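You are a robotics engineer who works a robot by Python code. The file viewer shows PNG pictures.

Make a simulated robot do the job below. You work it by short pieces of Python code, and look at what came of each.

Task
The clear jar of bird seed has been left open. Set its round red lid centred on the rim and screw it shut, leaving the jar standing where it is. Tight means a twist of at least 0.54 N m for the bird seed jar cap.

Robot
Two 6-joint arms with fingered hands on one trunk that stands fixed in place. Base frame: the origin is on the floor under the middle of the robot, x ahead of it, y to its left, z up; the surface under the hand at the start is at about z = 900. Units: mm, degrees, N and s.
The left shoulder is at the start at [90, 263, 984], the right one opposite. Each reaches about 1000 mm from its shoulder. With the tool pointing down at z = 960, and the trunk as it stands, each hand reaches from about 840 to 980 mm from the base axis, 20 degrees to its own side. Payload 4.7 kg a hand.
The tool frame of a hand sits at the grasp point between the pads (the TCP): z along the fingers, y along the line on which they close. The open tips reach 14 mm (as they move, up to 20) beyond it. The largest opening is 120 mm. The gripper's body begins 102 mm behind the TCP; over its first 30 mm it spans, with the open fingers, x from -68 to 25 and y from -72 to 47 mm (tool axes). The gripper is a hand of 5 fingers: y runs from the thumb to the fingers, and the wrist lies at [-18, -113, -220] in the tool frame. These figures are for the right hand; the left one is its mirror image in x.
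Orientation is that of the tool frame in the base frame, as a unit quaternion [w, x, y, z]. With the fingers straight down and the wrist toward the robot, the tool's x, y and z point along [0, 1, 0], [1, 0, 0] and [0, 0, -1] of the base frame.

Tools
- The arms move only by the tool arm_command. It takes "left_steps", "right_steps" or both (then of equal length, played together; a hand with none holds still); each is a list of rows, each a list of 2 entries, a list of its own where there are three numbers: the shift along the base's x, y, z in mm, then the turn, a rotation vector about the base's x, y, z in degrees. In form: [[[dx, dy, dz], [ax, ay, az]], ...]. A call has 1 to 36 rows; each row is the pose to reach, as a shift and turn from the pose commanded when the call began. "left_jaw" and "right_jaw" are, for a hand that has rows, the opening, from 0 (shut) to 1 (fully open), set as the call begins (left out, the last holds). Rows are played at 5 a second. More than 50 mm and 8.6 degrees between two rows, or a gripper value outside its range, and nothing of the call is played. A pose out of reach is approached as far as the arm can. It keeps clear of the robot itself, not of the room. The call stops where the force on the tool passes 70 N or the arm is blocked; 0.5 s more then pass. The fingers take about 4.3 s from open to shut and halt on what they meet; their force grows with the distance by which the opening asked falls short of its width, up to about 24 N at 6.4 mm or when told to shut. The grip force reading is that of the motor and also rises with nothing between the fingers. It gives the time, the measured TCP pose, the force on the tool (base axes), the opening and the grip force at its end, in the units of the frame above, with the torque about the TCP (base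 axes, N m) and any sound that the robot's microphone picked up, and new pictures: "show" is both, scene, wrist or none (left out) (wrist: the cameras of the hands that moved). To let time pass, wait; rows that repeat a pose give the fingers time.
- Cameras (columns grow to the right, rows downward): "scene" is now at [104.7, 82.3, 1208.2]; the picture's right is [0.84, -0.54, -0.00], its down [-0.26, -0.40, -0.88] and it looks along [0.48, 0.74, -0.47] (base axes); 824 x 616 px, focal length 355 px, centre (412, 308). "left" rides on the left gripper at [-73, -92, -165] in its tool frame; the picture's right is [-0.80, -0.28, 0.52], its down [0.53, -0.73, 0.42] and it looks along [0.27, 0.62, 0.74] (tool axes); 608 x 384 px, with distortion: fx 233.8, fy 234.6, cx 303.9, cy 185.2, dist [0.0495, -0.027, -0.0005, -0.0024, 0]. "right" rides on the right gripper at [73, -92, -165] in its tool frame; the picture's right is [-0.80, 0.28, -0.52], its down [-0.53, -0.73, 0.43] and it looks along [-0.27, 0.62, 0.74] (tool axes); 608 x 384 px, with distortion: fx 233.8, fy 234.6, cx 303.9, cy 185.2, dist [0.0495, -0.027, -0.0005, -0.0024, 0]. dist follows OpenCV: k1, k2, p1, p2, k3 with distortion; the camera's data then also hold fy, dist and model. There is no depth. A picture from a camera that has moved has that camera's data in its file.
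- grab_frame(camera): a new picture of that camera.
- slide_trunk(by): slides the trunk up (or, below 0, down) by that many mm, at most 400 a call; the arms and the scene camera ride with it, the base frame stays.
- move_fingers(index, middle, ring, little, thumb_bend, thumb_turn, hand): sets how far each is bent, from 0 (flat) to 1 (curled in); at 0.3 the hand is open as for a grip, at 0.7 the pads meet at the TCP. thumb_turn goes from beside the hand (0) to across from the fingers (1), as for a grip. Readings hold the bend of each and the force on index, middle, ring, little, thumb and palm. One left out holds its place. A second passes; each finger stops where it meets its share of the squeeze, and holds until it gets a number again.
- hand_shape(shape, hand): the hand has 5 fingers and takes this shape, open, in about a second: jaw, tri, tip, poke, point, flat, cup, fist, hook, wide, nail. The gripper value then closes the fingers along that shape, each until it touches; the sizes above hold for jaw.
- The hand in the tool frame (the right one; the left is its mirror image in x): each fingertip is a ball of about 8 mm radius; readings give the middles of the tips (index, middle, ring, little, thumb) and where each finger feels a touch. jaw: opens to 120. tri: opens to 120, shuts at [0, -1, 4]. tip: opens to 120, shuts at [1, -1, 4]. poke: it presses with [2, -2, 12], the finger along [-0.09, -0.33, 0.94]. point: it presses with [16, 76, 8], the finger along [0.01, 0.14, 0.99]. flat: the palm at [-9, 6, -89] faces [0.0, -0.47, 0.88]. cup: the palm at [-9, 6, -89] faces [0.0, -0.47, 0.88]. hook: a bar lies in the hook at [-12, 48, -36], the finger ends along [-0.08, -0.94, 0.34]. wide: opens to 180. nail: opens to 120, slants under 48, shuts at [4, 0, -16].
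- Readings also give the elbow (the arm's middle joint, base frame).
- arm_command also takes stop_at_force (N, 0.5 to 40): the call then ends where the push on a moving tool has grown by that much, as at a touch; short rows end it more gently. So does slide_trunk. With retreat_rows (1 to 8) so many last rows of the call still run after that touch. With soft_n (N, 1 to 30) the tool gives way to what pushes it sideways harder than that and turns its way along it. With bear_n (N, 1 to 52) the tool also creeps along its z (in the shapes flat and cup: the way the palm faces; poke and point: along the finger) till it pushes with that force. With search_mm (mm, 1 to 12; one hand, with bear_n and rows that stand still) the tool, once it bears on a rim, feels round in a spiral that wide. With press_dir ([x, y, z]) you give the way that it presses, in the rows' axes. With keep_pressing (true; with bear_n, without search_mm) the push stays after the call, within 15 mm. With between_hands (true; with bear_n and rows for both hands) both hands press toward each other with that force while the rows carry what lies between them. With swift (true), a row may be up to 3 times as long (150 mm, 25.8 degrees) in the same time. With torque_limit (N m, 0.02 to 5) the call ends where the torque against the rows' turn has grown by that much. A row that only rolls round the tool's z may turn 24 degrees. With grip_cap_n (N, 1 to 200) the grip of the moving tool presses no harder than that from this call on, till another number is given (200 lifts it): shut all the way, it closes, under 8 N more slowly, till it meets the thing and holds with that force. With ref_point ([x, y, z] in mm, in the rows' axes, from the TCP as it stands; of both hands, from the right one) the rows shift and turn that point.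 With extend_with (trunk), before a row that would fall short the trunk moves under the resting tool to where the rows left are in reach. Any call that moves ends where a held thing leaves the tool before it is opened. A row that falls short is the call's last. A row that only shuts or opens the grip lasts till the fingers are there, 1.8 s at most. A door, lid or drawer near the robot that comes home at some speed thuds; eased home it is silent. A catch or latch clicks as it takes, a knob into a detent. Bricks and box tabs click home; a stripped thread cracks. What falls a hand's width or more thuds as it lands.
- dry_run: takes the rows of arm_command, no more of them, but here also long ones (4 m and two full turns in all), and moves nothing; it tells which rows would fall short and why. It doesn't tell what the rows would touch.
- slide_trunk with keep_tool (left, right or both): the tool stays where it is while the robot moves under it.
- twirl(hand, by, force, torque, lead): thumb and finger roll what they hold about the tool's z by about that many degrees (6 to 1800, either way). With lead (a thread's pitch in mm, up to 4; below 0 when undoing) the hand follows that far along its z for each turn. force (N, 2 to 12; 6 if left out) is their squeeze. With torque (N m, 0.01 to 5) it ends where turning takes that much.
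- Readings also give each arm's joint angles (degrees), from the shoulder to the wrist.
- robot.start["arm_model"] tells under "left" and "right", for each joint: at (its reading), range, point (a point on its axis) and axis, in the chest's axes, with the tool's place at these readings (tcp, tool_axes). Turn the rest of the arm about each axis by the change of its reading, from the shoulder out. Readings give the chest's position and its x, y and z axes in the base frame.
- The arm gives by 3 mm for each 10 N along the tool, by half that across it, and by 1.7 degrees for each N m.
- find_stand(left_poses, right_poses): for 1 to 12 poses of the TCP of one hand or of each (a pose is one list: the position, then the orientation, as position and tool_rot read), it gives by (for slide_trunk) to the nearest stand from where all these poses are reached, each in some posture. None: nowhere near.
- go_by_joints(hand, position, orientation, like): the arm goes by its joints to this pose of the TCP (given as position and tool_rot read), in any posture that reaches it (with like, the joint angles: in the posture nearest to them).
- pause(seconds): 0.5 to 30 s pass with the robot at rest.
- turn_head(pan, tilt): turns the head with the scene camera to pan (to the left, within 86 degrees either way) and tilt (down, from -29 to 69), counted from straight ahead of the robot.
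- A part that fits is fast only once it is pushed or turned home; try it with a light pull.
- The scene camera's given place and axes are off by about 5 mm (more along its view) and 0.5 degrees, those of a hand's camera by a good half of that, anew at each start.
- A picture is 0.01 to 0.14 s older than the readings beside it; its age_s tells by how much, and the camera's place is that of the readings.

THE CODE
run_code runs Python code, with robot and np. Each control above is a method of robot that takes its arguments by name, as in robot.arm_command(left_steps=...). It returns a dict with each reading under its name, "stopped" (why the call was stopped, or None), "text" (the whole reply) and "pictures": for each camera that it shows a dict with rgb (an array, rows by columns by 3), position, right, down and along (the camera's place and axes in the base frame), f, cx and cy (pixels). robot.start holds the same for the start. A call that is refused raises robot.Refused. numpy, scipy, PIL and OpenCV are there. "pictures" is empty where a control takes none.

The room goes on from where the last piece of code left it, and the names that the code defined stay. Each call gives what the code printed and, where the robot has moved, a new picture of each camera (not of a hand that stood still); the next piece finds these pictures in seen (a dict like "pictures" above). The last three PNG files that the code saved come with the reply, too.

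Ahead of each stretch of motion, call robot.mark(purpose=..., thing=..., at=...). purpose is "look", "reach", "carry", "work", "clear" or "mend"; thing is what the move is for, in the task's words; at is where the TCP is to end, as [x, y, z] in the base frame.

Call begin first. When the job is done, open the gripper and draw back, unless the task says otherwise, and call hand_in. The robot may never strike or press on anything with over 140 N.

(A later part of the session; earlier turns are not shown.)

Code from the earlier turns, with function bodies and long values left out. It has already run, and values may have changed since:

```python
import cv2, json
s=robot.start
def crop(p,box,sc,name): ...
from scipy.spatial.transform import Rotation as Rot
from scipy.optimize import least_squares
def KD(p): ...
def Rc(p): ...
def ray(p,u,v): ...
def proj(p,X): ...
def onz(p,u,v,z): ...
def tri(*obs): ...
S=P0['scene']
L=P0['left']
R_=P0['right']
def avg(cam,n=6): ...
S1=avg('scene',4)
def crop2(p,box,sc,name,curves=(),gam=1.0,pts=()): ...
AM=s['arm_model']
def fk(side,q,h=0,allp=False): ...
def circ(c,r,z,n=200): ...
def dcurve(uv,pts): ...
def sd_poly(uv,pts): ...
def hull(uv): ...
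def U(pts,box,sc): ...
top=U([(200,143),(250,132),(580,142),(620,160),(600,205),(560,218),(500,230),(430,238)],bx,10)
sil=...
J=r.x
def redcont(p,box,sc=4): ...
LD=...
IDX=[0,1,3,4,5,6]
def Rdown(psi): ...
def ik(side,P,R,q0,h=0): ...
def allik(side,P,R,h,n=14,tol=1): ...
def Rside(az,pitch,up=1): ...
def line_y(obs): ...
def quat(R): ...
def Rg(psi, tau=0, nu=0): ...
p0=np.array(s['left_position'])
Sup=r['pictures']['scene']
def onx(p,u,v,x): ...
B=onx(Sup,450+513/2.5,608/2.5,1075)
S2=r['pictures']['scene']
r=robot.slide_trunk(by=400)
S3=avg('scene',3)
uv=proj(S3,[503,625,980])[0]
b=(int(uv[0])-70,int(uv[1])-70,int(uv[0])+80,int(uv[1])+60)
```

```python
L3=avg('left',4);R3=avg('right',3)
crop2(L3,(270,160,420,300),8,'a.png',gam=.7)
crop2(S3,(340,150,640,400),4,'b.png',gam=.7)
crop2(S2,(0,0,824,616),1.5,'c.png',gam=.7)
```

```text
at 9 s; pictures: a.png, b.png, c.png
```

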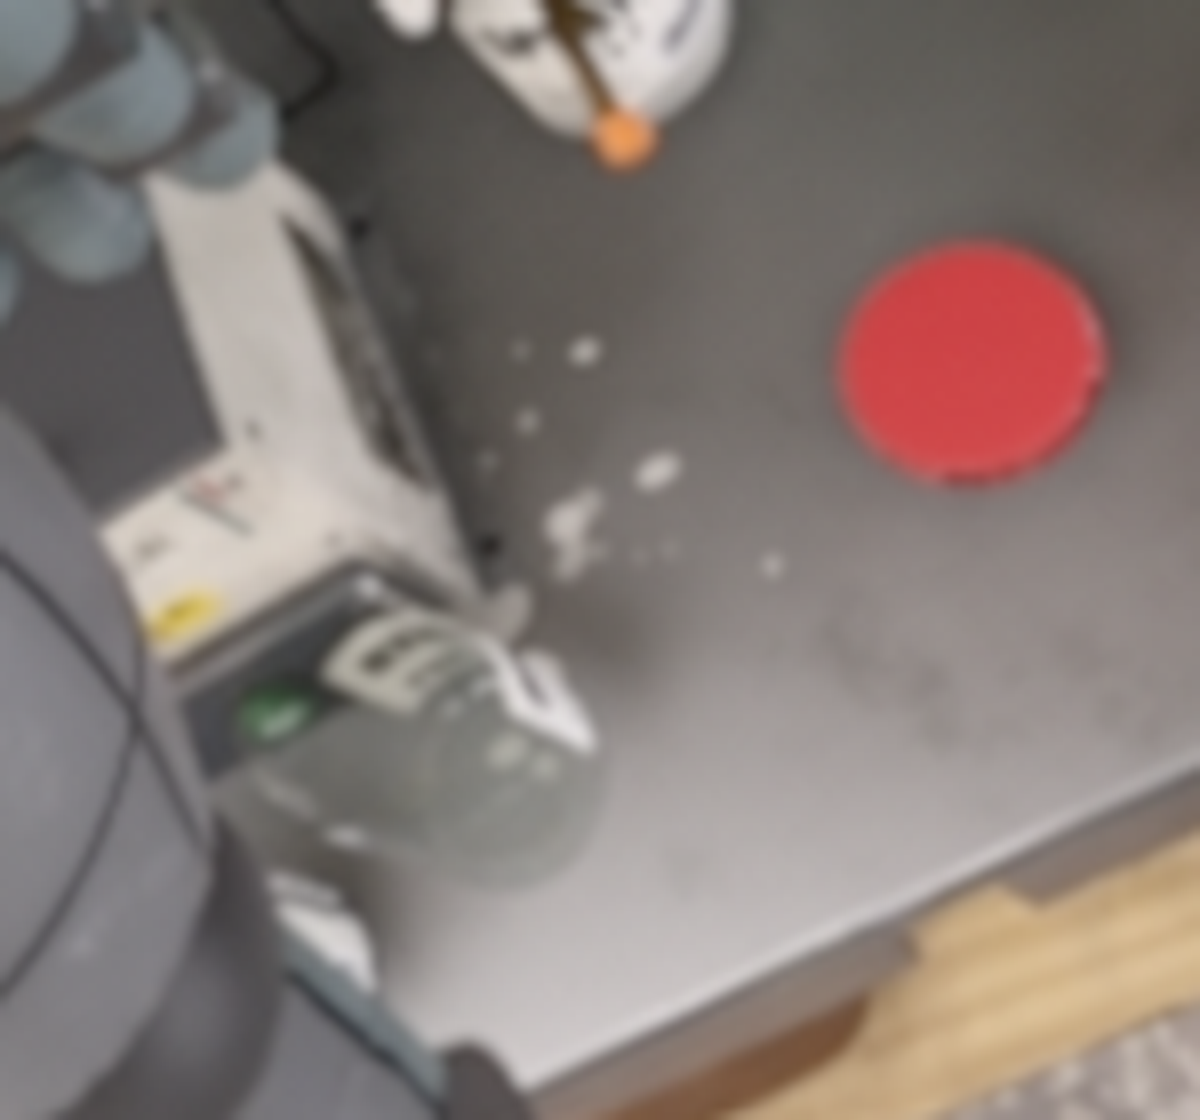

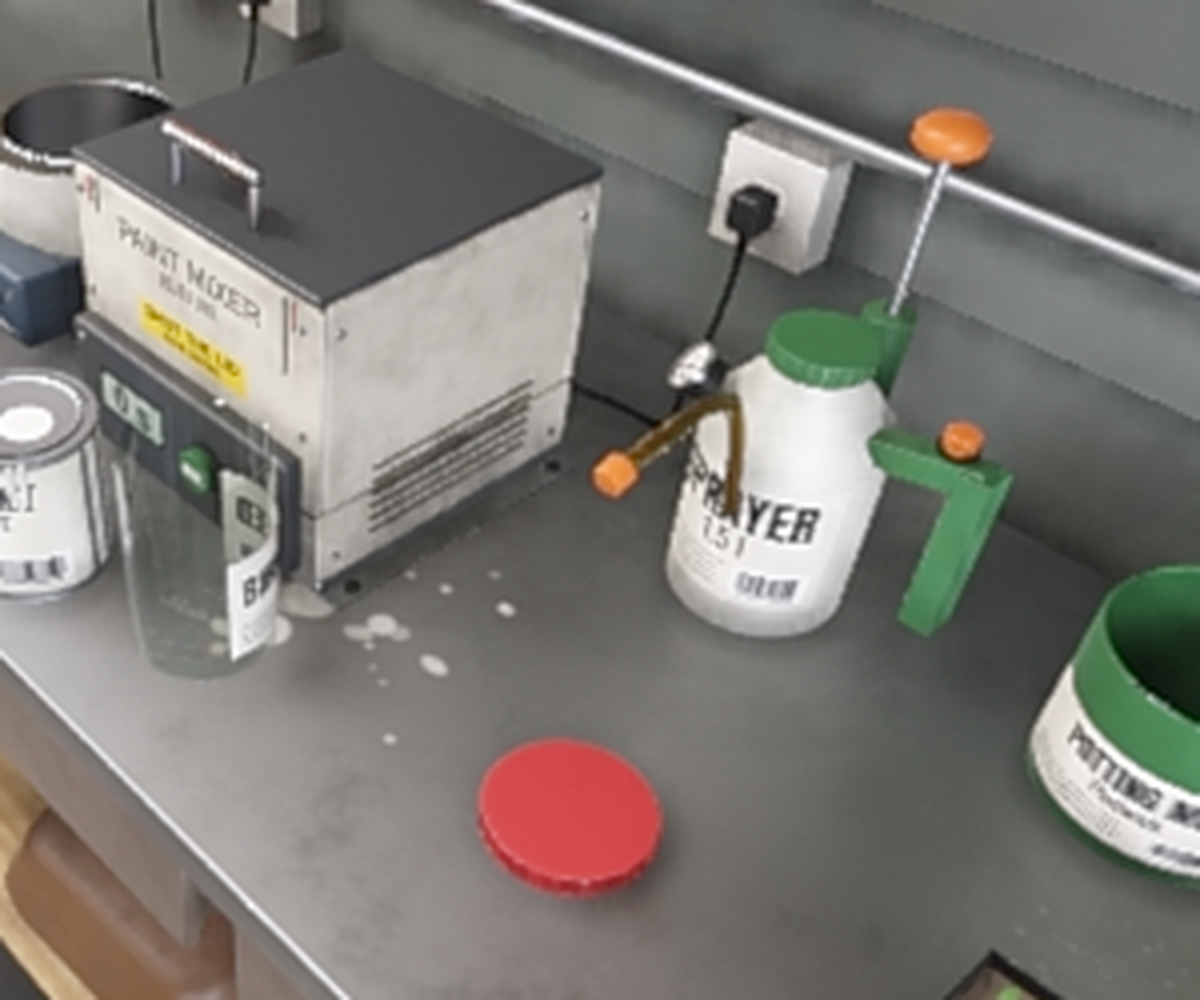

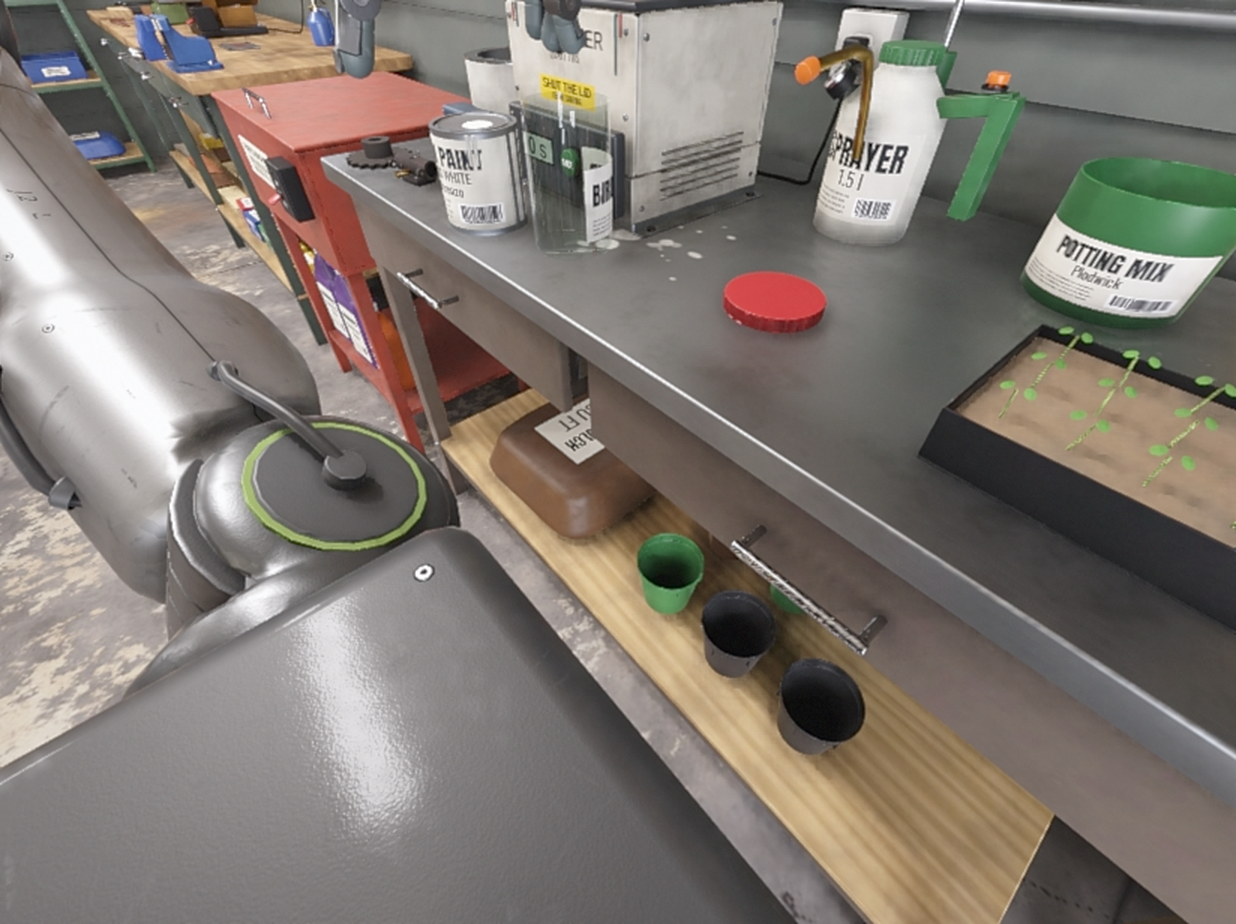

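```python
V={'S1':(S1,'scene'),'S2':(S2,'scene'),'S3':(S3,'scene'),'Sup':(Sup,'scene'),'L':(L,'left'),'L3':(L3,'left'),'R':(R_,'right'),'R3':(R3,'right')}
OBS=[]
def add(v,box,sc,sig=.4,**pts):
    for n,p in pts.items(): OBS.append((v,n,U([p],box,sc)[0],sig))
add('S1',(340,150),4,sp1=(617,653),sp2=(768,555),sp3=(675,595),sp4=(686,536),b1=(563,523),b2=(815,449),noz=(957,212),scr=(571,131),lab1=(405,553),lab2=(410,397),lab3=(405,341),tin=(171,287),mix=(369,373))
add('S2',(300,40),4,sp1=(594,583),sp2=(750,474),sp3=(653,520),sp4=(665,458),b1=(536,450),b2=(800,357),noz=(952,33),lab1=(366,487),lab2=(357,297),lab3=(351,232),tin=(73,172),mix=(312,273))
add('S3',(319,214),8,sp1=(947,966),sp2=(1179,706),sp3=(1036,818),sp4=(1059,665),b1=(873,660),scr=(851,156),lab1=(634,809),lab2=(623,620),lab3=(610,428),tin=(217,335),mix=(550,428),mtf=(812,88))
add('S3',(340,150),4,b2=(553,466),noz=(616,474),knob=(951,137),btn=(962,440),mtb=(602,168),mtl=(75,148))
add('L3',(270,160),8,sp1=(771,564),sp2=(584,351),sp3=(657,471),sp4=(527,420),b1=(490,545),b2=(360,227),noz=(624,139),scr=(252,431),lab1=(595,752),lab3=(322,672),mtf=(226,447))
add('L',(230,80),5,sp1=(404,516),sp2=(277,358))
add('L',(0,0),3.5,noz=(937,292),btn=(1010,72),mtb=(650,288))
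add('S1',(345,130),5,mtb=(1087,150),mtf=(665,185))
add('S1',(380,0),2.5,knob=(760,310))
add('S2',(0,0),1.5,.7,btn=(998,79))
def blob(p,u,v,rad=14):
    a=np.asarray(p['rgb'],float);y,x=np.mgrid[:a.shape[0],:a.shape[1]]
    w=((a[...,0]>1.35*a[...,1])&(a[...,0]>2*a[...,2])&(a[...,0]>110))&((x-u)**2+(y-v)**2<rad**2)
    return np.array([x[w].mean(),y[w].mean()])
for v,n,u in (('S1','btn',(702,210)),('Sup','knob',(406,518)),('L3','knob',(306,108)),('L3','btn',(354,126)),('R','btn',(88,90)),('R3','btn',(118,196))):
    b=blob(V[v][0],*u);print(v,n,b);OBS.append((v,n,b,.6))
def redcont(p,box,sc=4):
    a=np.asarray(p['rgb'],np.float32)[max(box[1],0):box[3],max(box[0],0):box[2]]
    a=cv2.resize(a,None,fx=sc,fy=sc,interpolation=cv2.INTER_CUBIC)
    d=a[...,0]-np.maximum(a[...,1],a[...,2])
    mx=cv2.dilate(d,np.ones((5*sc,5*sc)))
    m=((d>.5*mx)&(mx>50)&(d>25)).astype(np.uint8)
    c=max(cv2.findContours(m,cv2.RETR_EXTERNAL,cv2.CHAIN_APPROX_NONE)[0],key=cv2.contourArea)[:,0]
    c=c[::max(1,len(c)//40)]
    return (c+.5)/sc-.5+np.maximum(np.array(box[:2]),0)
LC={}
for v in('S1','S2','S3','L','L3','R3'):
    uv=proj(V[v][0],circ([578,360],75,910));b=np.r_[uv.min(0)-5,uv.max(0)+5].astype(int)
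    c=redcont(V[v][0],b);LC[v]=c[c[:,0]>2]
def corr(p,e):
    q=dict(p);R=Rc(p);q['position']=p['position']+R.T@e[:3];R2=Rot.from_rotvec(np.radians(e[3:6])).as_matrix()@R
    q['right'],q['down'],q['along']=R2;return q
GCP=[]
def BA():
    global E,PT,LD,ZT,CV
    names=[n for n in dict.fromkeys(o[1] for o in OBS) if sum(o[1]==n for o in OBS)>1]
    X0=[tri(*[(V[v][0],*uv) for v,m,uv,_ in OBS if m==n])[0] for n in names]
    sg=np.array([3,3,5,.35,.35,.35]+[2,2,3,.25,.25,.25]*2)
    def un(x): return dict(scene=x[:6],left=x[6:12],right=x[12:18]),x[18:23],dict(zip(names,x[23:].reshape(-1,3)))
    def f(x):
        E,l,P=un(x);C={v:corr(p,E[k]) for v,(p,k) in V.items()}
        res=[x[:18]/sg]
        res+=[(proj(C[v],P[n])[0]-uv)/s_ for v,n,uv,s_ in OBS if n in P]
        res+=[(proj(C[v],X)[0]-uv)/s_ for v,X,uv,s_ in GCP]
        res+=[[(P[n][2]-l[4])/.5] for n in P if n.startswith('sp')]
        res+=[sd_poly(hull(proj(C[v],np.r_[circ(l,l[2],l[3],60),circ(l,l[2],l[4],60)])),c)/1. for v,c in LC.items()]
        return np.concatenate(res)
    x0=np.r_[np.zeros(18),578,360,53,912,897,np.ravel(X0)]
    def jac(x):
        f0=f(x);return np.array([(f(x+np.eye(len(x))[i]*.01)-f0)/.01 for i in range(len(x))]).T
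    r=least_squares(f,x0,jac=jac,loss='soft_l1',f_scale=2,max_nfev=25)
    E,LD,PT=un(r.x);ZT=LD[4];CV={v:corr(p,E[k]) for v,(p,k) in V.items()}
    sd=np.sqrt(np.diag(np.linalg.inv(r.jac.T@r.jac)))
    print('rms',np.sqrt(np.mean(r.fun**2)),np.abs(r.fun).max());print(E);print('lid',LD,sd[18:23])
    for n in PT:print(n,PT[n],[round(float(np.linalg.norm(proj(CV[v],PT[n])[0]-uv)),1) for v,m,uv,_ in OBS if m==n])
BA()
```

```text
S1 btn [701.61 208.5 ]
Sup knob [406.27 517.17]
L3 knob [305.05 107.22]
L3 btn [351.32 124.5 ]
R btn [87.07 89.63]
R3 btn [108.74 196.83]
rms 0.6196631603746808 5.100302583485906
{'scene': array([ 0.72, -0.45, -8.89, -0.53, -0.3 , -0.34]), 'left': array([ 0.93,  0.31, -4.11,  0.29,  0.16, -0.22]), 'right': array([ 0.25,  0.36, -1.29,  0.14,  0.18,  0.12])}
lid [578.96 360.37  52.6  914.3  898.33] [1.64 1.43 0.27 1.36 1.33]
sp1 [544.8  479.73 898.38] [0.0, 0.3, 0.2, 0.1, 0.3]
sp2 [689.98 514.46 898.41] [0.2, 0.2, 0.2, 0.1, 0.1]
sp3 [612.93 508.14 898.41] [0.0, 0.2, 0.1, 0.1]
sp4 [672.84 556.75 898.36] [0.1, 0.1, 0.2, 0.1]
b1 [620.25 598.27 903.64] [0.1, 0.1, 0.2, 0.1]
b2 [830.29 598.15 904.04] [0.0, 0.2, 0.1, 0.2]
noz [ 647.86  420.5  1095.91] [0.6, 0.7, 0.2, 0.4, 0.6]
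scr [ 613.63  610.49 1108.43] [0.1, 0.1, 0.1]
lab1 [498.86 583.12 921.62] [0.2, 0.0, 0.5, 0.4]
lab2 [ 500.6   585.98 1000.52] [0.3, 0.2, 0.1]
lab3 [ 557.29  663.58 1000.56] [0.2, 0.0, 0.1, 0.4]
tin [ 474.05  769.12 1019.33] [0.1, 0.0, 0.1]
mix [562.66 704.38 973.13] [0.7, 0.4, 0.3]
mtf [ 596.43  609.71 1138.38] [0.2, 0.7, 0.2]
knob [ 919.85  418.6  1208.71] [0.2, 0.1, 0.3, 0.4]
btn [ 844.27  319.38 1081.36] [0.2, 0.2, 0.3, 0.1, 0.3, 0.1, 0.4]
mtb [ 850.63  611.32 1137.16] [0.5, 0.7, 0.2]
at 9 s; pictures: none, as the robot has not moved
```

```python
JT={'S1':top,'S2':U([(215,93),(245,87),(395,90),(415,100),(400,122),(330,136)],(300,40),4),'S3':U([(607,291),(700,340)],(319,214),8)}
JS={'S1':sil,'S2':U([(190,125),(207,300),(228,490),(262,520),(330,531),(400,515),(424,120),(429,220)],(300,40),4),
    'S3':U([(392,425),(415,570),(452,790),(500,835),(570,848),(640,832),(690,790),(723,420)],(319,214),8),
    'L3':U([(608,790),(570,865),(500,888),(440,876),(345,842)],(270,160),8)}
def fitjar():
    global J
    def f(x):
        res=[sd_poly(proj(CV[v],circ(x,x[2],x[3])),p) for v,p in JT.items()]
        res+=[sd_poly(hull(proj(CV[v],np.r_[circ(x,x[2],x[3]),circ(x,x[2],ZT)])),p) for v,p in JS.items()]
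        res+=[[(np.linalg.norm(PT[n][:2]-x[:2])-x[2]-.5)/2 for n in PT if n.startswith('lab')]]
        return np.concatenate(res)
    r=least_squares(f,[510,628,48,1052],diff_step=1e-4,loss='soft_l1',f_scale=.5);J=r.x;print(J,r.fun)
fitjar()
cs=[circ(J,J[2],J[3],80),circ(J,J[2],ZT,80)]
crop2(CV['S3'],(349,234,429,334),10,'a.png',cs,gam=.7)
crop2(CV['S2'],(335,50,425,180),8,'b.png',cs,gam=.7)
crop2(CV['L3'],(270,200,370,290),10,'c.png',cs,gam=.7)
```

```text
[ 516.29  636.54   49.13 1058.33] [ 0.28  0.13 -0.05  0.35  0.79  0.5   0.15 -0.22 -0.26 -0.25 -0.19  0.53  0.26 -0.48  0.82  0.48 -0.23 -0.24 -0.16  0.14  0.14 -0.21 -1.33  0.66  0.35  0.4
  1.13  0.38 -0.2  -0.21  1.22  0.76  1.12 -0.04 -0.99 -0.74  0.13  0.77  0.01  0.06  0.46  1.31 -1.04 -0.52 -0.25  0.33 -0.31 -0.14  3.27  1.65 -0.26]
at 9 s; pictures: a.png, b.png, c.png
```

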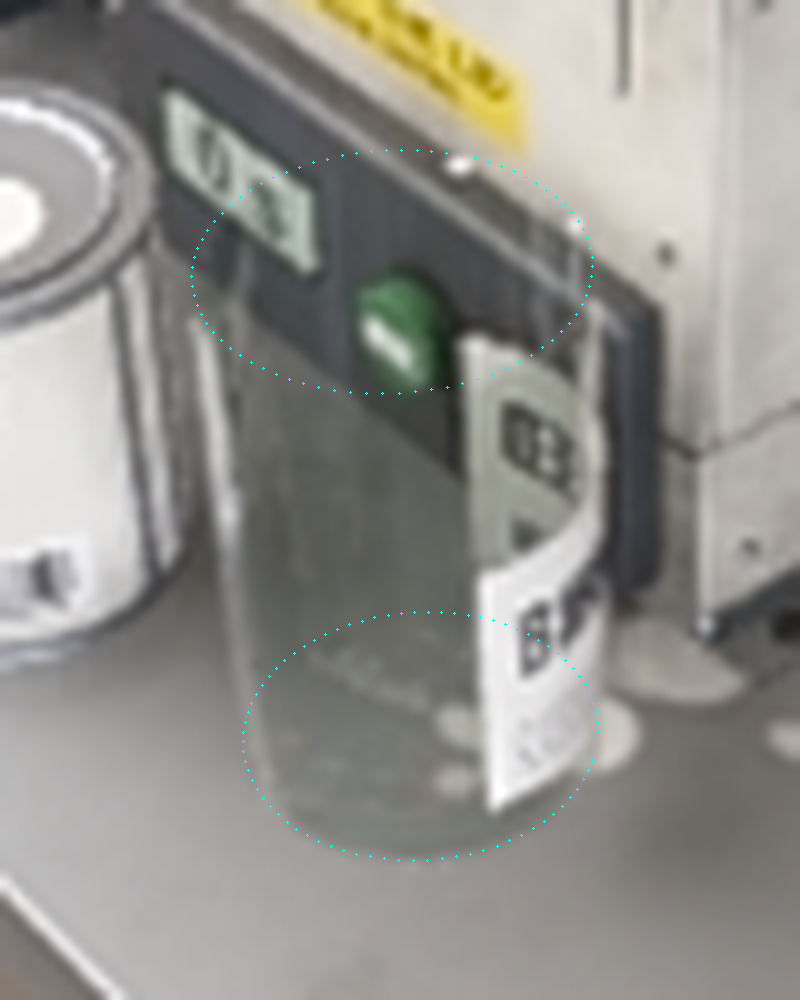

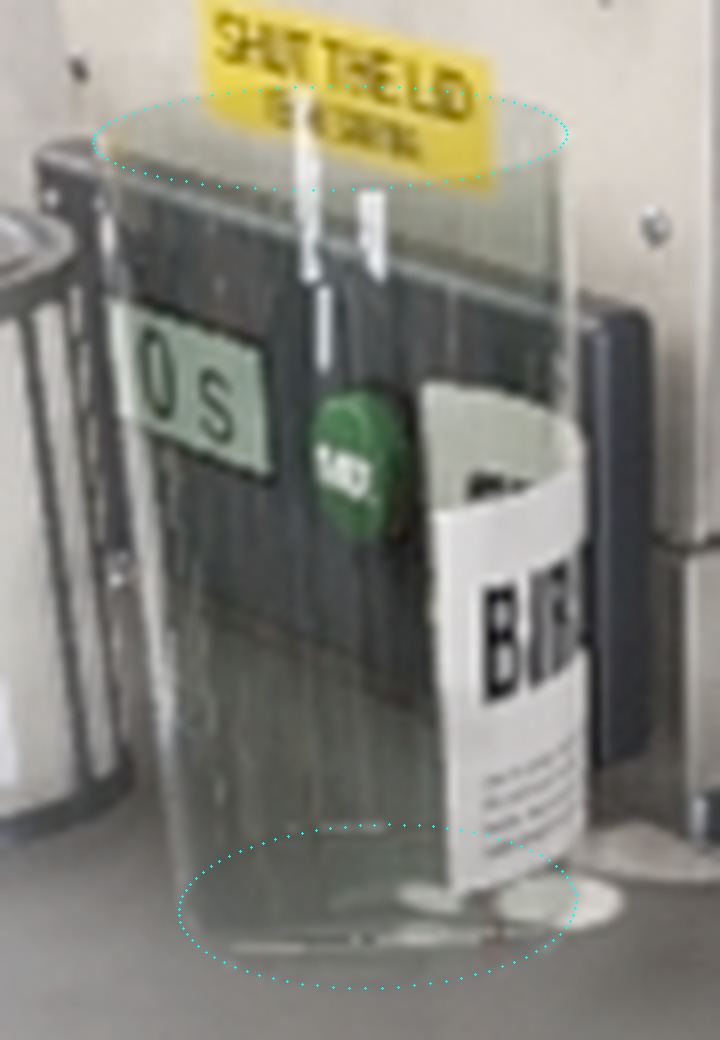

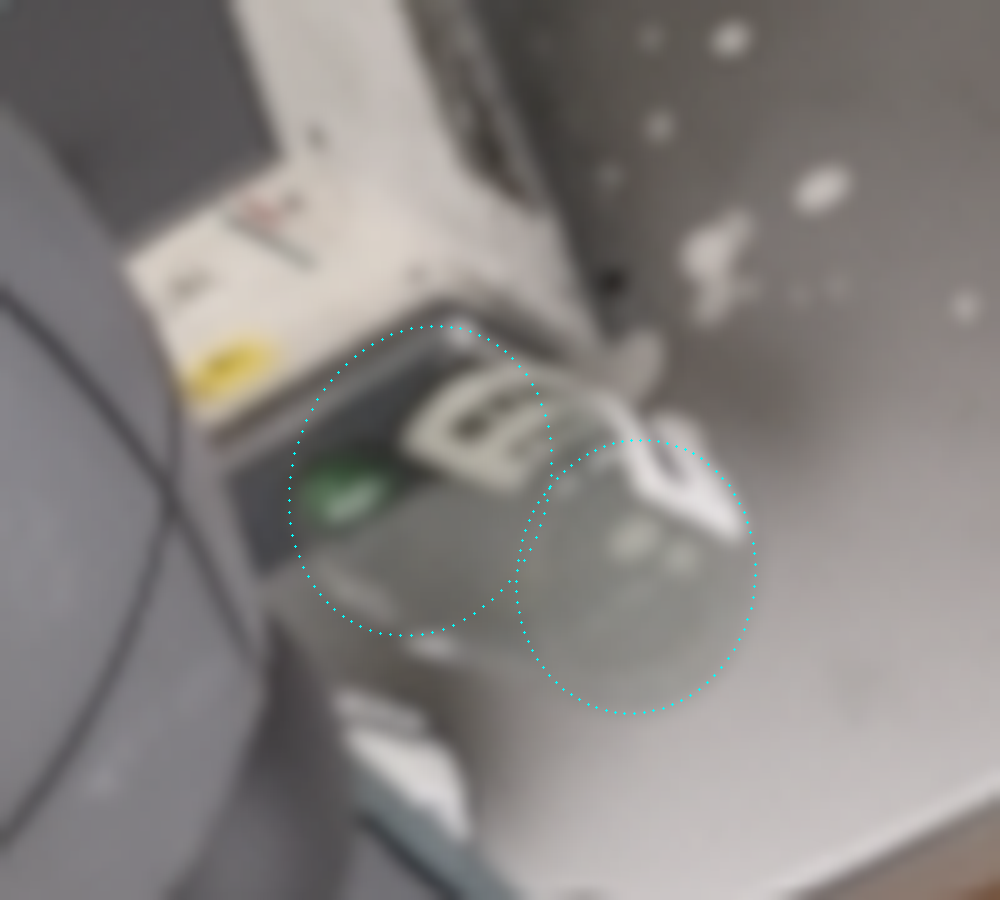

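```python
def Rq(q): return Rot.from_quat([q[1],q[2],q[3],q[0]]).as_matrix()
R0=Rq(s['left_tool_rot']);camT=R0.T@(L['position']-p0);camR=Rc(L)@R0
def lcam(P,R):
    q=dict(L);q['position']=np.array(P)+R@camT;q['right'],q['down'],q['along']=camR@R.T;return q
for P,psi in (([530,370,1100],70),([570,360,970],70),([570,360,970],85),([579,360,915],80),([540,450,1090],85),([520,550,1095],88),([514,633,1090],90)):
    c=lcam(P,Rg(psi,10));q,e=ik('left',np.array(P),Rg(psi,10),[12,10,0,101,-20,-93,57],480)
    print(P,psi,proj(c,[[514,633,1058],[514,633,900],[579,360,914]]).round(0).tolist(),q.round(0),round(e,1),fk('left',q,480,True)[2][3].round(0))
q=r0q=[65.8,117.5,0,122.2,125,-100.1,46.8]
pa=np.array([296,419,1626.]);pb=np.array([565,362,985.]);pc=np.array([430,410,1250.])
for t in np.linspace(0,1,16):
    P=(1-t)**2*pa+2*t*(1-t)*pc+t*t*pb;w=np.clip((t-.25)/.75,0,1)
    q,e=ik('left',P,Rg(80*w,10*w),q,480);print(P.round(0),round(80*w),q.round(0),round(e,1),fk('left',q,480,True)[2][3].round(0))
```

```text
[530, 370, 1100] 70 [[220.0, 145.0], [267.0, 191.0], [383.0, 260.0]] [  14.    6.    0.  130.  -32. -115.   56.] 28.8 [ 209.  305. 1047.]
[570, 360, 970] 70 [[122.0, 95.0], [211.0, 167.0], [334.0, 247.0]] [  11.    5.    0.  111.  -28. -100.   66.] 0.0 [ 186.  297. 1040.]
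[570, 360, 970] 85 [[167.0, 57.0], [241.0, 139.0], [335.0, 249.0]] [  14.    2.    0.  107.  -36. -106.   77.] 0.0 [ 209.  277. 1045.]
[579, 360, 915] 80 [[102.0, 29.0], [205.0, 130.0], [308.0, 235.0]] [ 12.   2.   0. 100. -33. -96.  79.] 0.0 [ 190.  278. 1040.]
[540, 450, 1090] 85 [[254.0, 147.0], [298.0, 198.0], [420.0, 335.0]] [  13.   19.    0.  121.  -22. -115.   76.] 45.4 [ 205.  402. 1067.]
[520, 550, 1095] 88 [[292.0, 188.0], [330.0, 234.0], [498.0, 446.0]] [  10.   44.    0.  119.   10. -115.   96.] 25.6 [ 171.  562. 1157.]
[514, 633, 1090] 90 [[320.0, 246.0], [355.0, 280.0], [450.0, 407.0]] [   9.   53.    0.  112.   17. -111.   99.] 0.0 [ 158.  606. 1204.]
[ 296.  419. 1626.] 0 [  71.  110.    0.  123.  123. -107.   51.] 0.1 [  81.  659. 1628.]
[ 314.  418. 1576.] 0 [  65.  110.    0.  129.  120. -101.   54.] 18.4 [  85.  659. 1626.]
[ 332.  416. 1528.] 0 [ 57. 110.   0. 134. 115. -95.  56.] 30.1 [  89.  660. 1624.]
[ 350.  414. 1480.] 0 [ 48. 110.   0. 140. 108. -88.  59.] 35.2 [  93.  661. 1621.]
[ 368.  411. 1433.] 2 [ 37. 110.   0. 144. 100. -81.  64.] 32.4 [  96.  662. 1617.]
[ 385.  409. 1388.] 9 [ 24. 113.   0. 144.  91. -72.  71.] 26.1 [  91.  656. 1630.]
[ 403.  406. 1343.] 16 [  4. 126.   0. 144.  78. -52.  85.] 26.3 [  95.  612. 1705.]
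[ 421.  402. 1299.] 23 [-17. 144.   0. 144.  55. -36. 118.] 25.5 [ 168.  524. 1779.]
[ 439.  398. 1257.] 30 [-27. 147.   0. 144.  36. -37. 141.] 28.7 [ 214.  512. 1769.]
[ 457.  394. 1215.] 37 [-36. 147.   0. 144.  24. -41. 157.] 51.0 [ 242.  519. 1747.]
[ 475.  390. 1174.] 44 [-42. 147.   0. 143.  16. -43. 169.] 81.8 [ 262.  525. 1727.]
[ 493.  385. 1134.] 52 [-45. 147.   0. 140.  18. -40. 172.] 116.6 [ 269.  528. 1719.]
[ 511.  380. 1095.] 59 [-46. 147.   0. 136.  24. -35. 172.] 155.1 [ 273.  529. 1714.]
[ 529.  374. 1058.] 66 [-48. 147.   0. 132.  30. -30. 172.] 194.4 [ 277.  531. 1709.]
[ 547.  368. 1021.] 73 [-49. 147.   0. 128.  36. -26. 172.] 233.4 [ 282.  533. 1702.]
[565. 362. 985.] 80 [-52. 147.   0. 125.  43. -22. 172.] 271.7 [ 287.  535. 1694.]
at 9 s; pictures: none, as the robot has not moved
```

```python
P1=np.array([560,358,975.]);R1=Rg(72,10)
q1,e=ik('left',P1,R1,[12,10,0,101,-20,-93,57],480);print(q1,e)
for t in np.linspace(0,1,13):
    q=np.array(r0q)*(1-t)+q1*t;P,R,pts=fk('left',q,480,True)
    print(round(t,2),P.round(0),'z',R[:,2],'y',R[:,1],'elb',pts[3].round(0),'wr',pts[5].round(0))
print(robot.find_stand(left_poses=[list(P1)+quat(R1),[579,360,912]+quat(R1),[514,633,1058]+quat(Rg(92,10)),[514,633,1085]+quat(Rg(88,10)),[514,633,1058]+quat(Rg(35,10))])['text'])
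```

```text
[  10.53    3.57    0.    113.04  -29.98 -101.61   66.58] 9.788102036950931e-12
0.0 [ 291.  416. 1629.] z [ 0.  0. -1.] y [1. 0. 0.] elb [  34.  646. 1646.] wr [ 178.  433. 1849.]
0.08 [ 367.  436. 1608.] z [ 0.04 -0.   -1.  ] y [1.   0.04 0.04] elb [ 100.  662. 1619.] wr [ 244.  450. 1823.]
0.17 [ 439.  449. 1576.] z [ 0.09 -0.02 -1.  ] y [0.99 0.08 0.08] elb [ 160.  670. 1578.] wr [ 306.  462. 1785.]
0.25 [ 505.  458. 1534.] z [ 0.13 -0.05 -0.99] y [0.98 0.15 0.12] elb [ 212.  669. 1526.] wr [ 363.  470. 1738.]
0.33 [ 563.  461. 1483.] z [ 0.17 -0.08 -0.98] y [0.96 0.22 0.14] elb [ 254.  659. 1465.] wr [ 413.  471. 1681.]
0.42 [ 609.  461. 1424.] z [ 0.2  -0.11 -0.97] y [0.94 0.31 0.16] elb [ 284.  640. 1398.] wr [ 454.  466. 1618.]
0.5 [ 643.  457. 1359.] z [ 0.23 -0.13 -0.96] y [0.9  0.42 0.15] elb [ 301.  612. 1329.] wr [ 485.  455. 1550.]
0.58 [ 664.  450. 1290.] z [ 0.25 -0.15 -0.96] y [0.84 0.52 0.14] elb [ 305.  575. 1260.] wr [ 506.  438. 1480.]
0.67 [ 671.  440. 1219.] z [ 0.26 -0.15 -0.95] y [0.77 0.63 0.11] elb [ 297.  530. 1196.] wr [ 516.  415. 1411.]
0.75 [ 663.  425. 1149.] z [ 0.26 -0.14 -0.95] y [0.68 0.73 0.08] elb [ 279.  478. 1140.] wr [ 516.  385. 1345.]
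0.83 [ 640.  407. 1083.] z [ 0.25 -0.12 -0.96] y [0.57 0.82 0.04] elb [ 252.  420. 1093.] wr [ 508.  350. 1285.]
0.92 [ 606.  385. 1024.] z [ 0.22 -0.09 -0.97] y [0.44 0.9  0.01] elb [ 218.  356. 1059.] wr [ 492.  311. 1232.]
1.0 [560. 358. 975.] z [ 0.17 -0.05 -0.98] y [ 0.31  0.95 -0.  ] elb [ 182.  290. 1038.] wr [ 472.  267. 1189.]
by: None
at 9 s; pictures: scene
```

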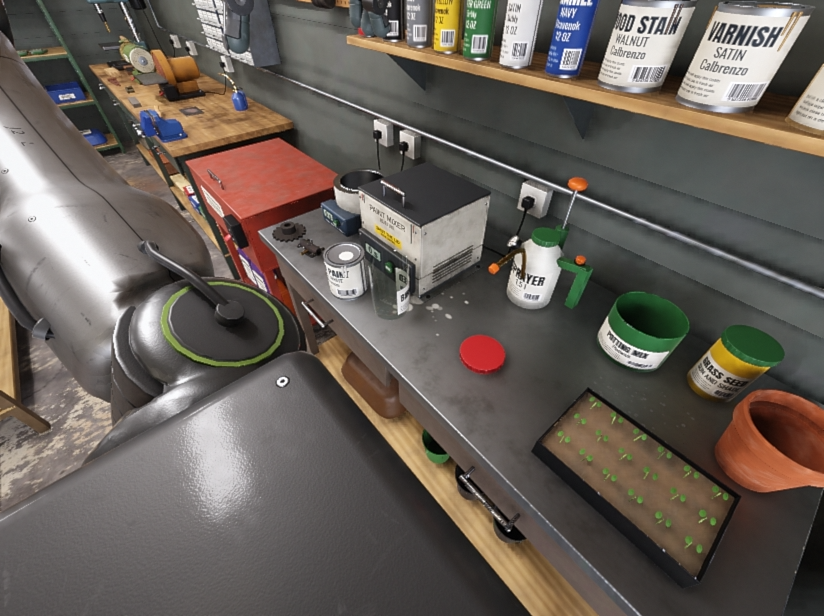

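```python
def fs(P,R): return robot.find_stand(left_poses=[[float(x) for x in list(P)+quat(R)]])['text']
for psi in (0,20,40,55,72): print('lid',psi,fs([579,360,912],Rg(psi,10)),'| above',fs([565,360,975],Rg(psi,10)))
for psi in (20,35,60,75,85,92,98): print('jar',psi,fs([514,633,1058],Rg(psi,10)),'| above',fs([514,633,1085],Rg(psi,10)))
```

```text
lid 0 by: 0.0 | above by: 0.0
lid 20 by: 0.0 | above by: 0.0
lid 40 by: 0.0 | above by: 0.0
lid 55 by: 0.0 | above by: 0.0
lid 72 by: 0.0 | above by: 0.0
jar 20 by: 0.0 | above by: 0.0
jar 35 by: 0.0 | above by: 0.0
jar 60 by: 0.0 | above by: 0.0
jar 75 by: 0.0 | above by: 0.0
jar 85 by: 0.0 | above by: 0.0
jar 92 by: -200.0 | above by: -200.0
jar 98 by: -300.0 | above by: -200.0
at 9 s; pictures: scene
```

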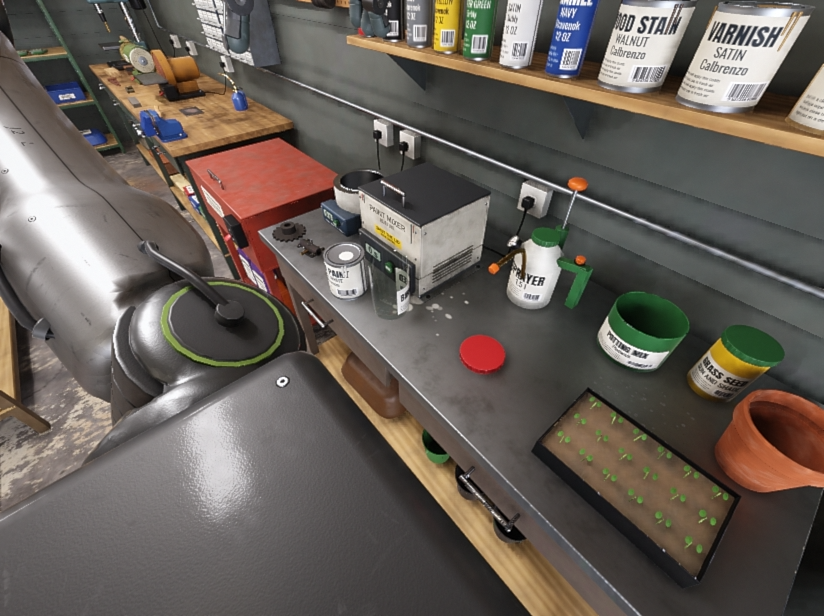

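```python
HP=[(x,y,z+dz,12) for x,dz in((-7,0),(13,0),(33,-4)) for y,z in((69,2),(75,-30),(68,-60),(45,-95))]+[(53,67,-22,11),(56,66,-50,12),(56,40,-85,14)]
HP+=[(0,-69,3,10),(0,-67,-30,12),(-3,-60,-60,16),(-5,-50,-100,23),(5,10,-110,33),(38,10,-110,30),(18,-35,-145,45),(18,-80,-176,45),(18,-113,-220,58),(-73,-92,-165,25)]
HP=np.array(HP,float)
def sdbox(X,lo,hi):
    d=np.maximum(np.array(lo)-X,X-np.array(hi));return np.linalg.norm(np.maximum(d,0),axis=-1)+np.minimum(d.max(-1),0)
def sdcyl(X,c,r,z1):
    d=np.stack([np.linalg.norm(X[...,:2]-c,axis=-1)-r,X[...,2]-z1],-1);return np.linalg.norm(np.maximum(d,0),axis=-1)+np.minimum(d.max(-1),0)
def clear(P,R,H=HP):
    X=H[:,:3]@R.T+P;r=H[:,3]
    return dict(noz=(sdbox(X,[634,405,1080],[850,435,1130])-r).min(),mixer=(sdbox(X,[596,609,890],[852,865,1139])-r).min(),handle=(sdbox(X,[612,690,890],[640,800,1178])-r).min(),
      jar=(sdcyl(X,J[:2],50,1058)-r).min(),tin=(sdcyl(X,[474,769],56,1021)-r).min(),shelf=(sdbox(X,[840,-400,1380],[1100,1200,2200])-r).min(),bench=(sdbox(X,[380,-400,0],[1100,1200,898])-r).min(),tray=(sdbox(X,[470,-250,890],[700,150,1000])-r).min())
def rows_from(poses,Pc,Rc_):
    rows=[[[float(v) for v in P-Pc],[float(v) for v in np.degrees(Rot.from_matrix(R@Rc_.T).as_rotvec())]] for P,R in poses]
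    ps=[(Pc,Rc_)]+list(poses)
    dm=max(np.linalg.norm(a[0]-b[0]) for a,b in zip(ps,ps[1:]));am=max(np.degrees(Rot.from_matrix(a[1]@b[1].T).magnitude()) for a,b in zip(ps,ps[1:]))
    print('rows',len(rows),'max step',round(dm,1),round(am,1));return rows
def bez(C,t):
    C=[np.array(c,float) for c in C]
    while len(C)>1:C=[a*(1-t)+b*t for a,b in zip(C,C[1:])]
    return C[0]
H=485;OFF=p0-fk('left',AM['left']['at'])[0]
P1=np.array([562,358,965.]);R1=Rg(72,10)
q1,e=ik('left',P1-OFF,R1,[12,10,0,101,-20,-93,57],H)
q0=np.array(r0q);ts=np.linspace(0,1,21)
def path(x):
    c=np.zeros((3,7));c[:,IDX]=x.reshape(3,6);return [q0,*c,q1]
def f(x):
    Q=np.array([bez(path(x),t) for t in ts]);F=[fk('left',q,H) for q in Q];P=np.array([a[0]+OFF for a in F])
    ang=np.array([np.degrees(Rot.from_matrix(a[1]@b[1].T).as_rotvec()) for a,b in zip(F,F[1:])])
    cl=np.array([clear(p,a[1])['noz'] for p,a in zip(P,F)])
    return np.r_[np.diff(P,axis=0).ravel()/15,ang.ravel()/2,np.diff(Q,axis=0).ravel()/4,np.maximum(0,-110-Q[:,5])*2,np.maximum(0,Q[:,3]-138)*2,np.maximum(0,55-cl)/2]
x0=np.ravel([(q0+(q1-q0)*t)[IDX] for t in(.25,.5,.75)])
rr=least_squares(f,x0,diff_step=1e-3,max_nfev=25);CP=path(rr.x)
for t in np.linspace(0,1,15):
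    q=bez(CP,t);P,R,pts=fk('left',q,H,True);c=clear(P+OFF,R)
    print((P+OFF).round(0),q.round(0),'z',R[:,2],'elb',pts[3].round(0),min(c,key=c.get),round(min(c.values())))
```

```text
[ 295.  418. 1630.] [  66.  118.    0.  122.  125. -100.   47.] z [ 0.  0. -1.] elb [  34.  646. 1651.] shelf 458
[ 345.  424. 1589.] [  61.  110.    0.  126.  116. -101.   53.] z [-0.02  0.   -1.  ] elb [  85.  659. 1631.] shelf 407
[ 390.  431. 1544.] [  55.  103.    0.  128.  107. -102.   59.] z [-0.03 -0.   -1.  ] elb [ 130.  668. 1601.] shelf 362
[ 430.  438. 1495.] [  49.   96.    0.  130.   97. -103.   64.] z [-0.04 -0.02 -1.  ] elb [ 169.  674. 1561.] shelf 323
[ 464.  444. 1443.] [  43.   89.    0.  132.   87. -105.   67.] z [-0.03 -0.03 -1.  ] elb [ 199.  675. 1511.] shelf 290
[ 492.  450. 1388.] [  37.   82.    0.  133.   76. -106.   70.] z [-0.01 -0.05 -1.  ] elb [ 219.  672. 1453.] noz 255
[ 513.  454. 1333.] [  31.   74.    0.  133.   65. -108.   71.] z [ 0.01 -0.08 -1.  ] elb [ 228.  662. 1390.] noz 199
[ 529.  457. 1278.] [  25.   66.    0.  133.   54. -109.   71.] z [ 0.04 -0.1  -0.99] elb [ 229.  645. 1325.] noz 147
[ 539.  457. 1224.] [  21.   58.    0.  132.   42. -110.   70.] z [ 0.07 -0.12 -0.99] elb [ 222.  619. 1262.] noz 101
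[ 545.  455. 1172.] [  17.   49.    0.  131.   30. -110.   69.] z [ 0.1  -0.13 -0.99] elb [ 211.  583. 1202.] noz 67
[ 548.  449. 1123.] [  13.   40.    0.  129.   18. -110.   68.] z [ 0.13 -0.13 -0.98] elb [ 197.  537. 1149.] noz 57
[ 549.  438. 1077.] [  11.   31.    0.  126.    6. -109.   66.] z [ 0.15 -0.13 -0.98] elb [ 185.  483. 1104.] noz 55
[ 550.  421. 1035.] [  10.   22.    0.  123.   -6. -107.   65.] z [ 0.16 -0.11 -0.98] elb [ 176.  421. 1071.] noz 58
[554. 395. 997.] [   9.   12.    0.  118.  -19. -104.   65.] z [ 0.16 -0.09 -0.98] elb [ 173.  354. 1050.] noz 54
[562. 358. 965.] [  10.    3.    0.  112.  -30. -100.   67.] z [ 0.17 -0.05 -0.98] elb [ 175.  285. 1041.] bench 51
at 9 s; pictures: none, as the robot has not moved
```

```python
r=robot.slide_trunk(by=85)
def st(r):
    R=Rq(r['left_tool_rot'])
    print('t',r['time'],'stopped',r['stopped'],'P',r['left_position'],'psi',round(np.degrees(np.arctan2(R[1,1],R[0,1])),1),'z',R[:,2],'F',r['left_ft_force'],'T',r['left_wrist_torque'],'w',r['left_width'],'g',r['left_grasp_force'],'ff',r['left_finger forces'],'q',r['left_joint angles'],'chest',r['chest position'])
    for l in r['text'].split('\n'):
        k=l.split(':')[0]
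        if k not in s: print('  >>',l)
st(r)
Pc=np.array(r['left_position']);Rcm=Rq(r['left_tool_rot'])
N=30
u=np.linspace(0,1,N+1)[1:];tt=.55*u+.45*(3*u**2-2*u**3)
poses=[]
for t in tt:
    P,R=fk('left',bez(CP,t),H);poses.append((P+OFF,R))
rows=rows_from(poses,Pc,Rcm)
print(robot.dry_run(left_steps=rows)['text'])
S4=avg('scene',2)
```

```text
t 10.8 stopped None P [296.8, 419.3, 1632.3] psi 0.0 z [ 0. -0. -1.] F [-1.2, -0.2, -0.3] T [0.02, -0.05, 0.02] w 119.6 g 0.0 ff [0.0, 0.1, 0.1, 0.0, 0.1, 0.1] q [65.8, 117.8, 0.0, 122.2, 125.2, -99.8, 46.6] chest [4.1, 3.2, 1455.8]
rows 30 max step 33.6 3.4
every row is in reach
left fingertips at the last pose, as now bent (base frame): [[589.0, 418.0, 963.0], [570.0, 424.0, 959.0], [551.0, 432.0, 961.0], [530.0, 436.0, 979.0], [540.0, 290.0, 963.0]]
at 11 s; pictures: scene, right, left
```

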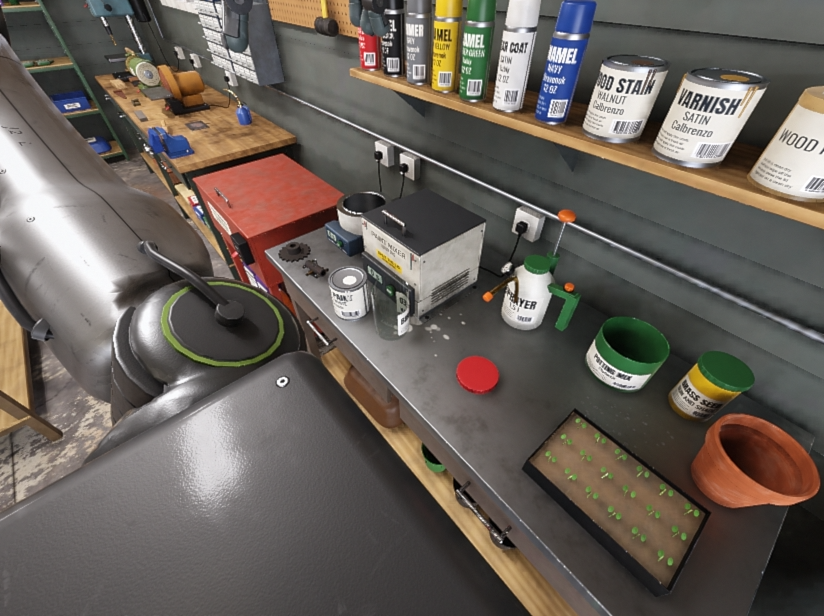

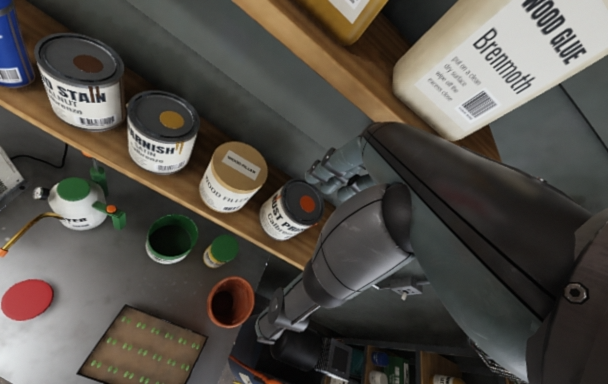

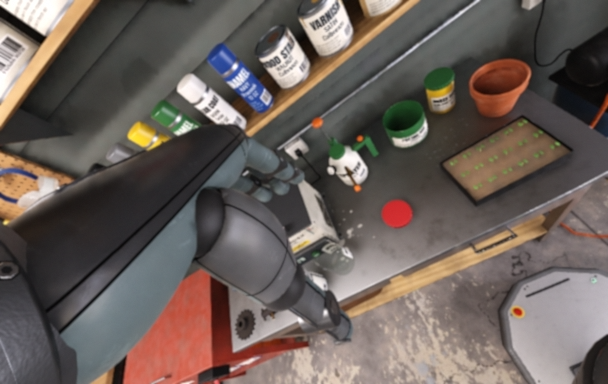

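```python
R4=seen['right'];L4=seen['left']
robot.mark(purpose='reach',thing='round red lid',at=[584,358,913])
r=robot.arm_command(left_steps=rows,left_jaw=1.0);st(r)
Pc,Rcm=poses[-1]
L5=avg('left',6);S5=avg('scene',2);r5=r
crop2(L5,(60,30,420,330),3.5,'a.png',gam=.7)
crop2(corr(L5,E['left']),(60,30,420,330),3.5,'b.png',[circ(J,J[2],J[3],80),circ(J,J[2],ZT,80),circ(LD,LD[2],LD[3],80)],gam=.7)
```

```text
t 18.2 stopped None P [560.8, 355.8, 966.0] psi 71.9 z [ 0.16 -0.05 -0.99] F [-0.2, 0.3, -0.3] T [0.02, 0.0, -0.02] w 119.4 g 0.0 ff [0.1, 0.0, 0.1, 0.0, 0.1, 0.0] q [9.5, 2.7, 0.0, 112.3, -30.8, -99.7, 66.9] chest [5.8, 0.8, 1455.8]
  >> left joints allow a turn about the tool's z of: [200.0, -20.0]
at 18 s; pictures: scene, left, a.png, b.png
```

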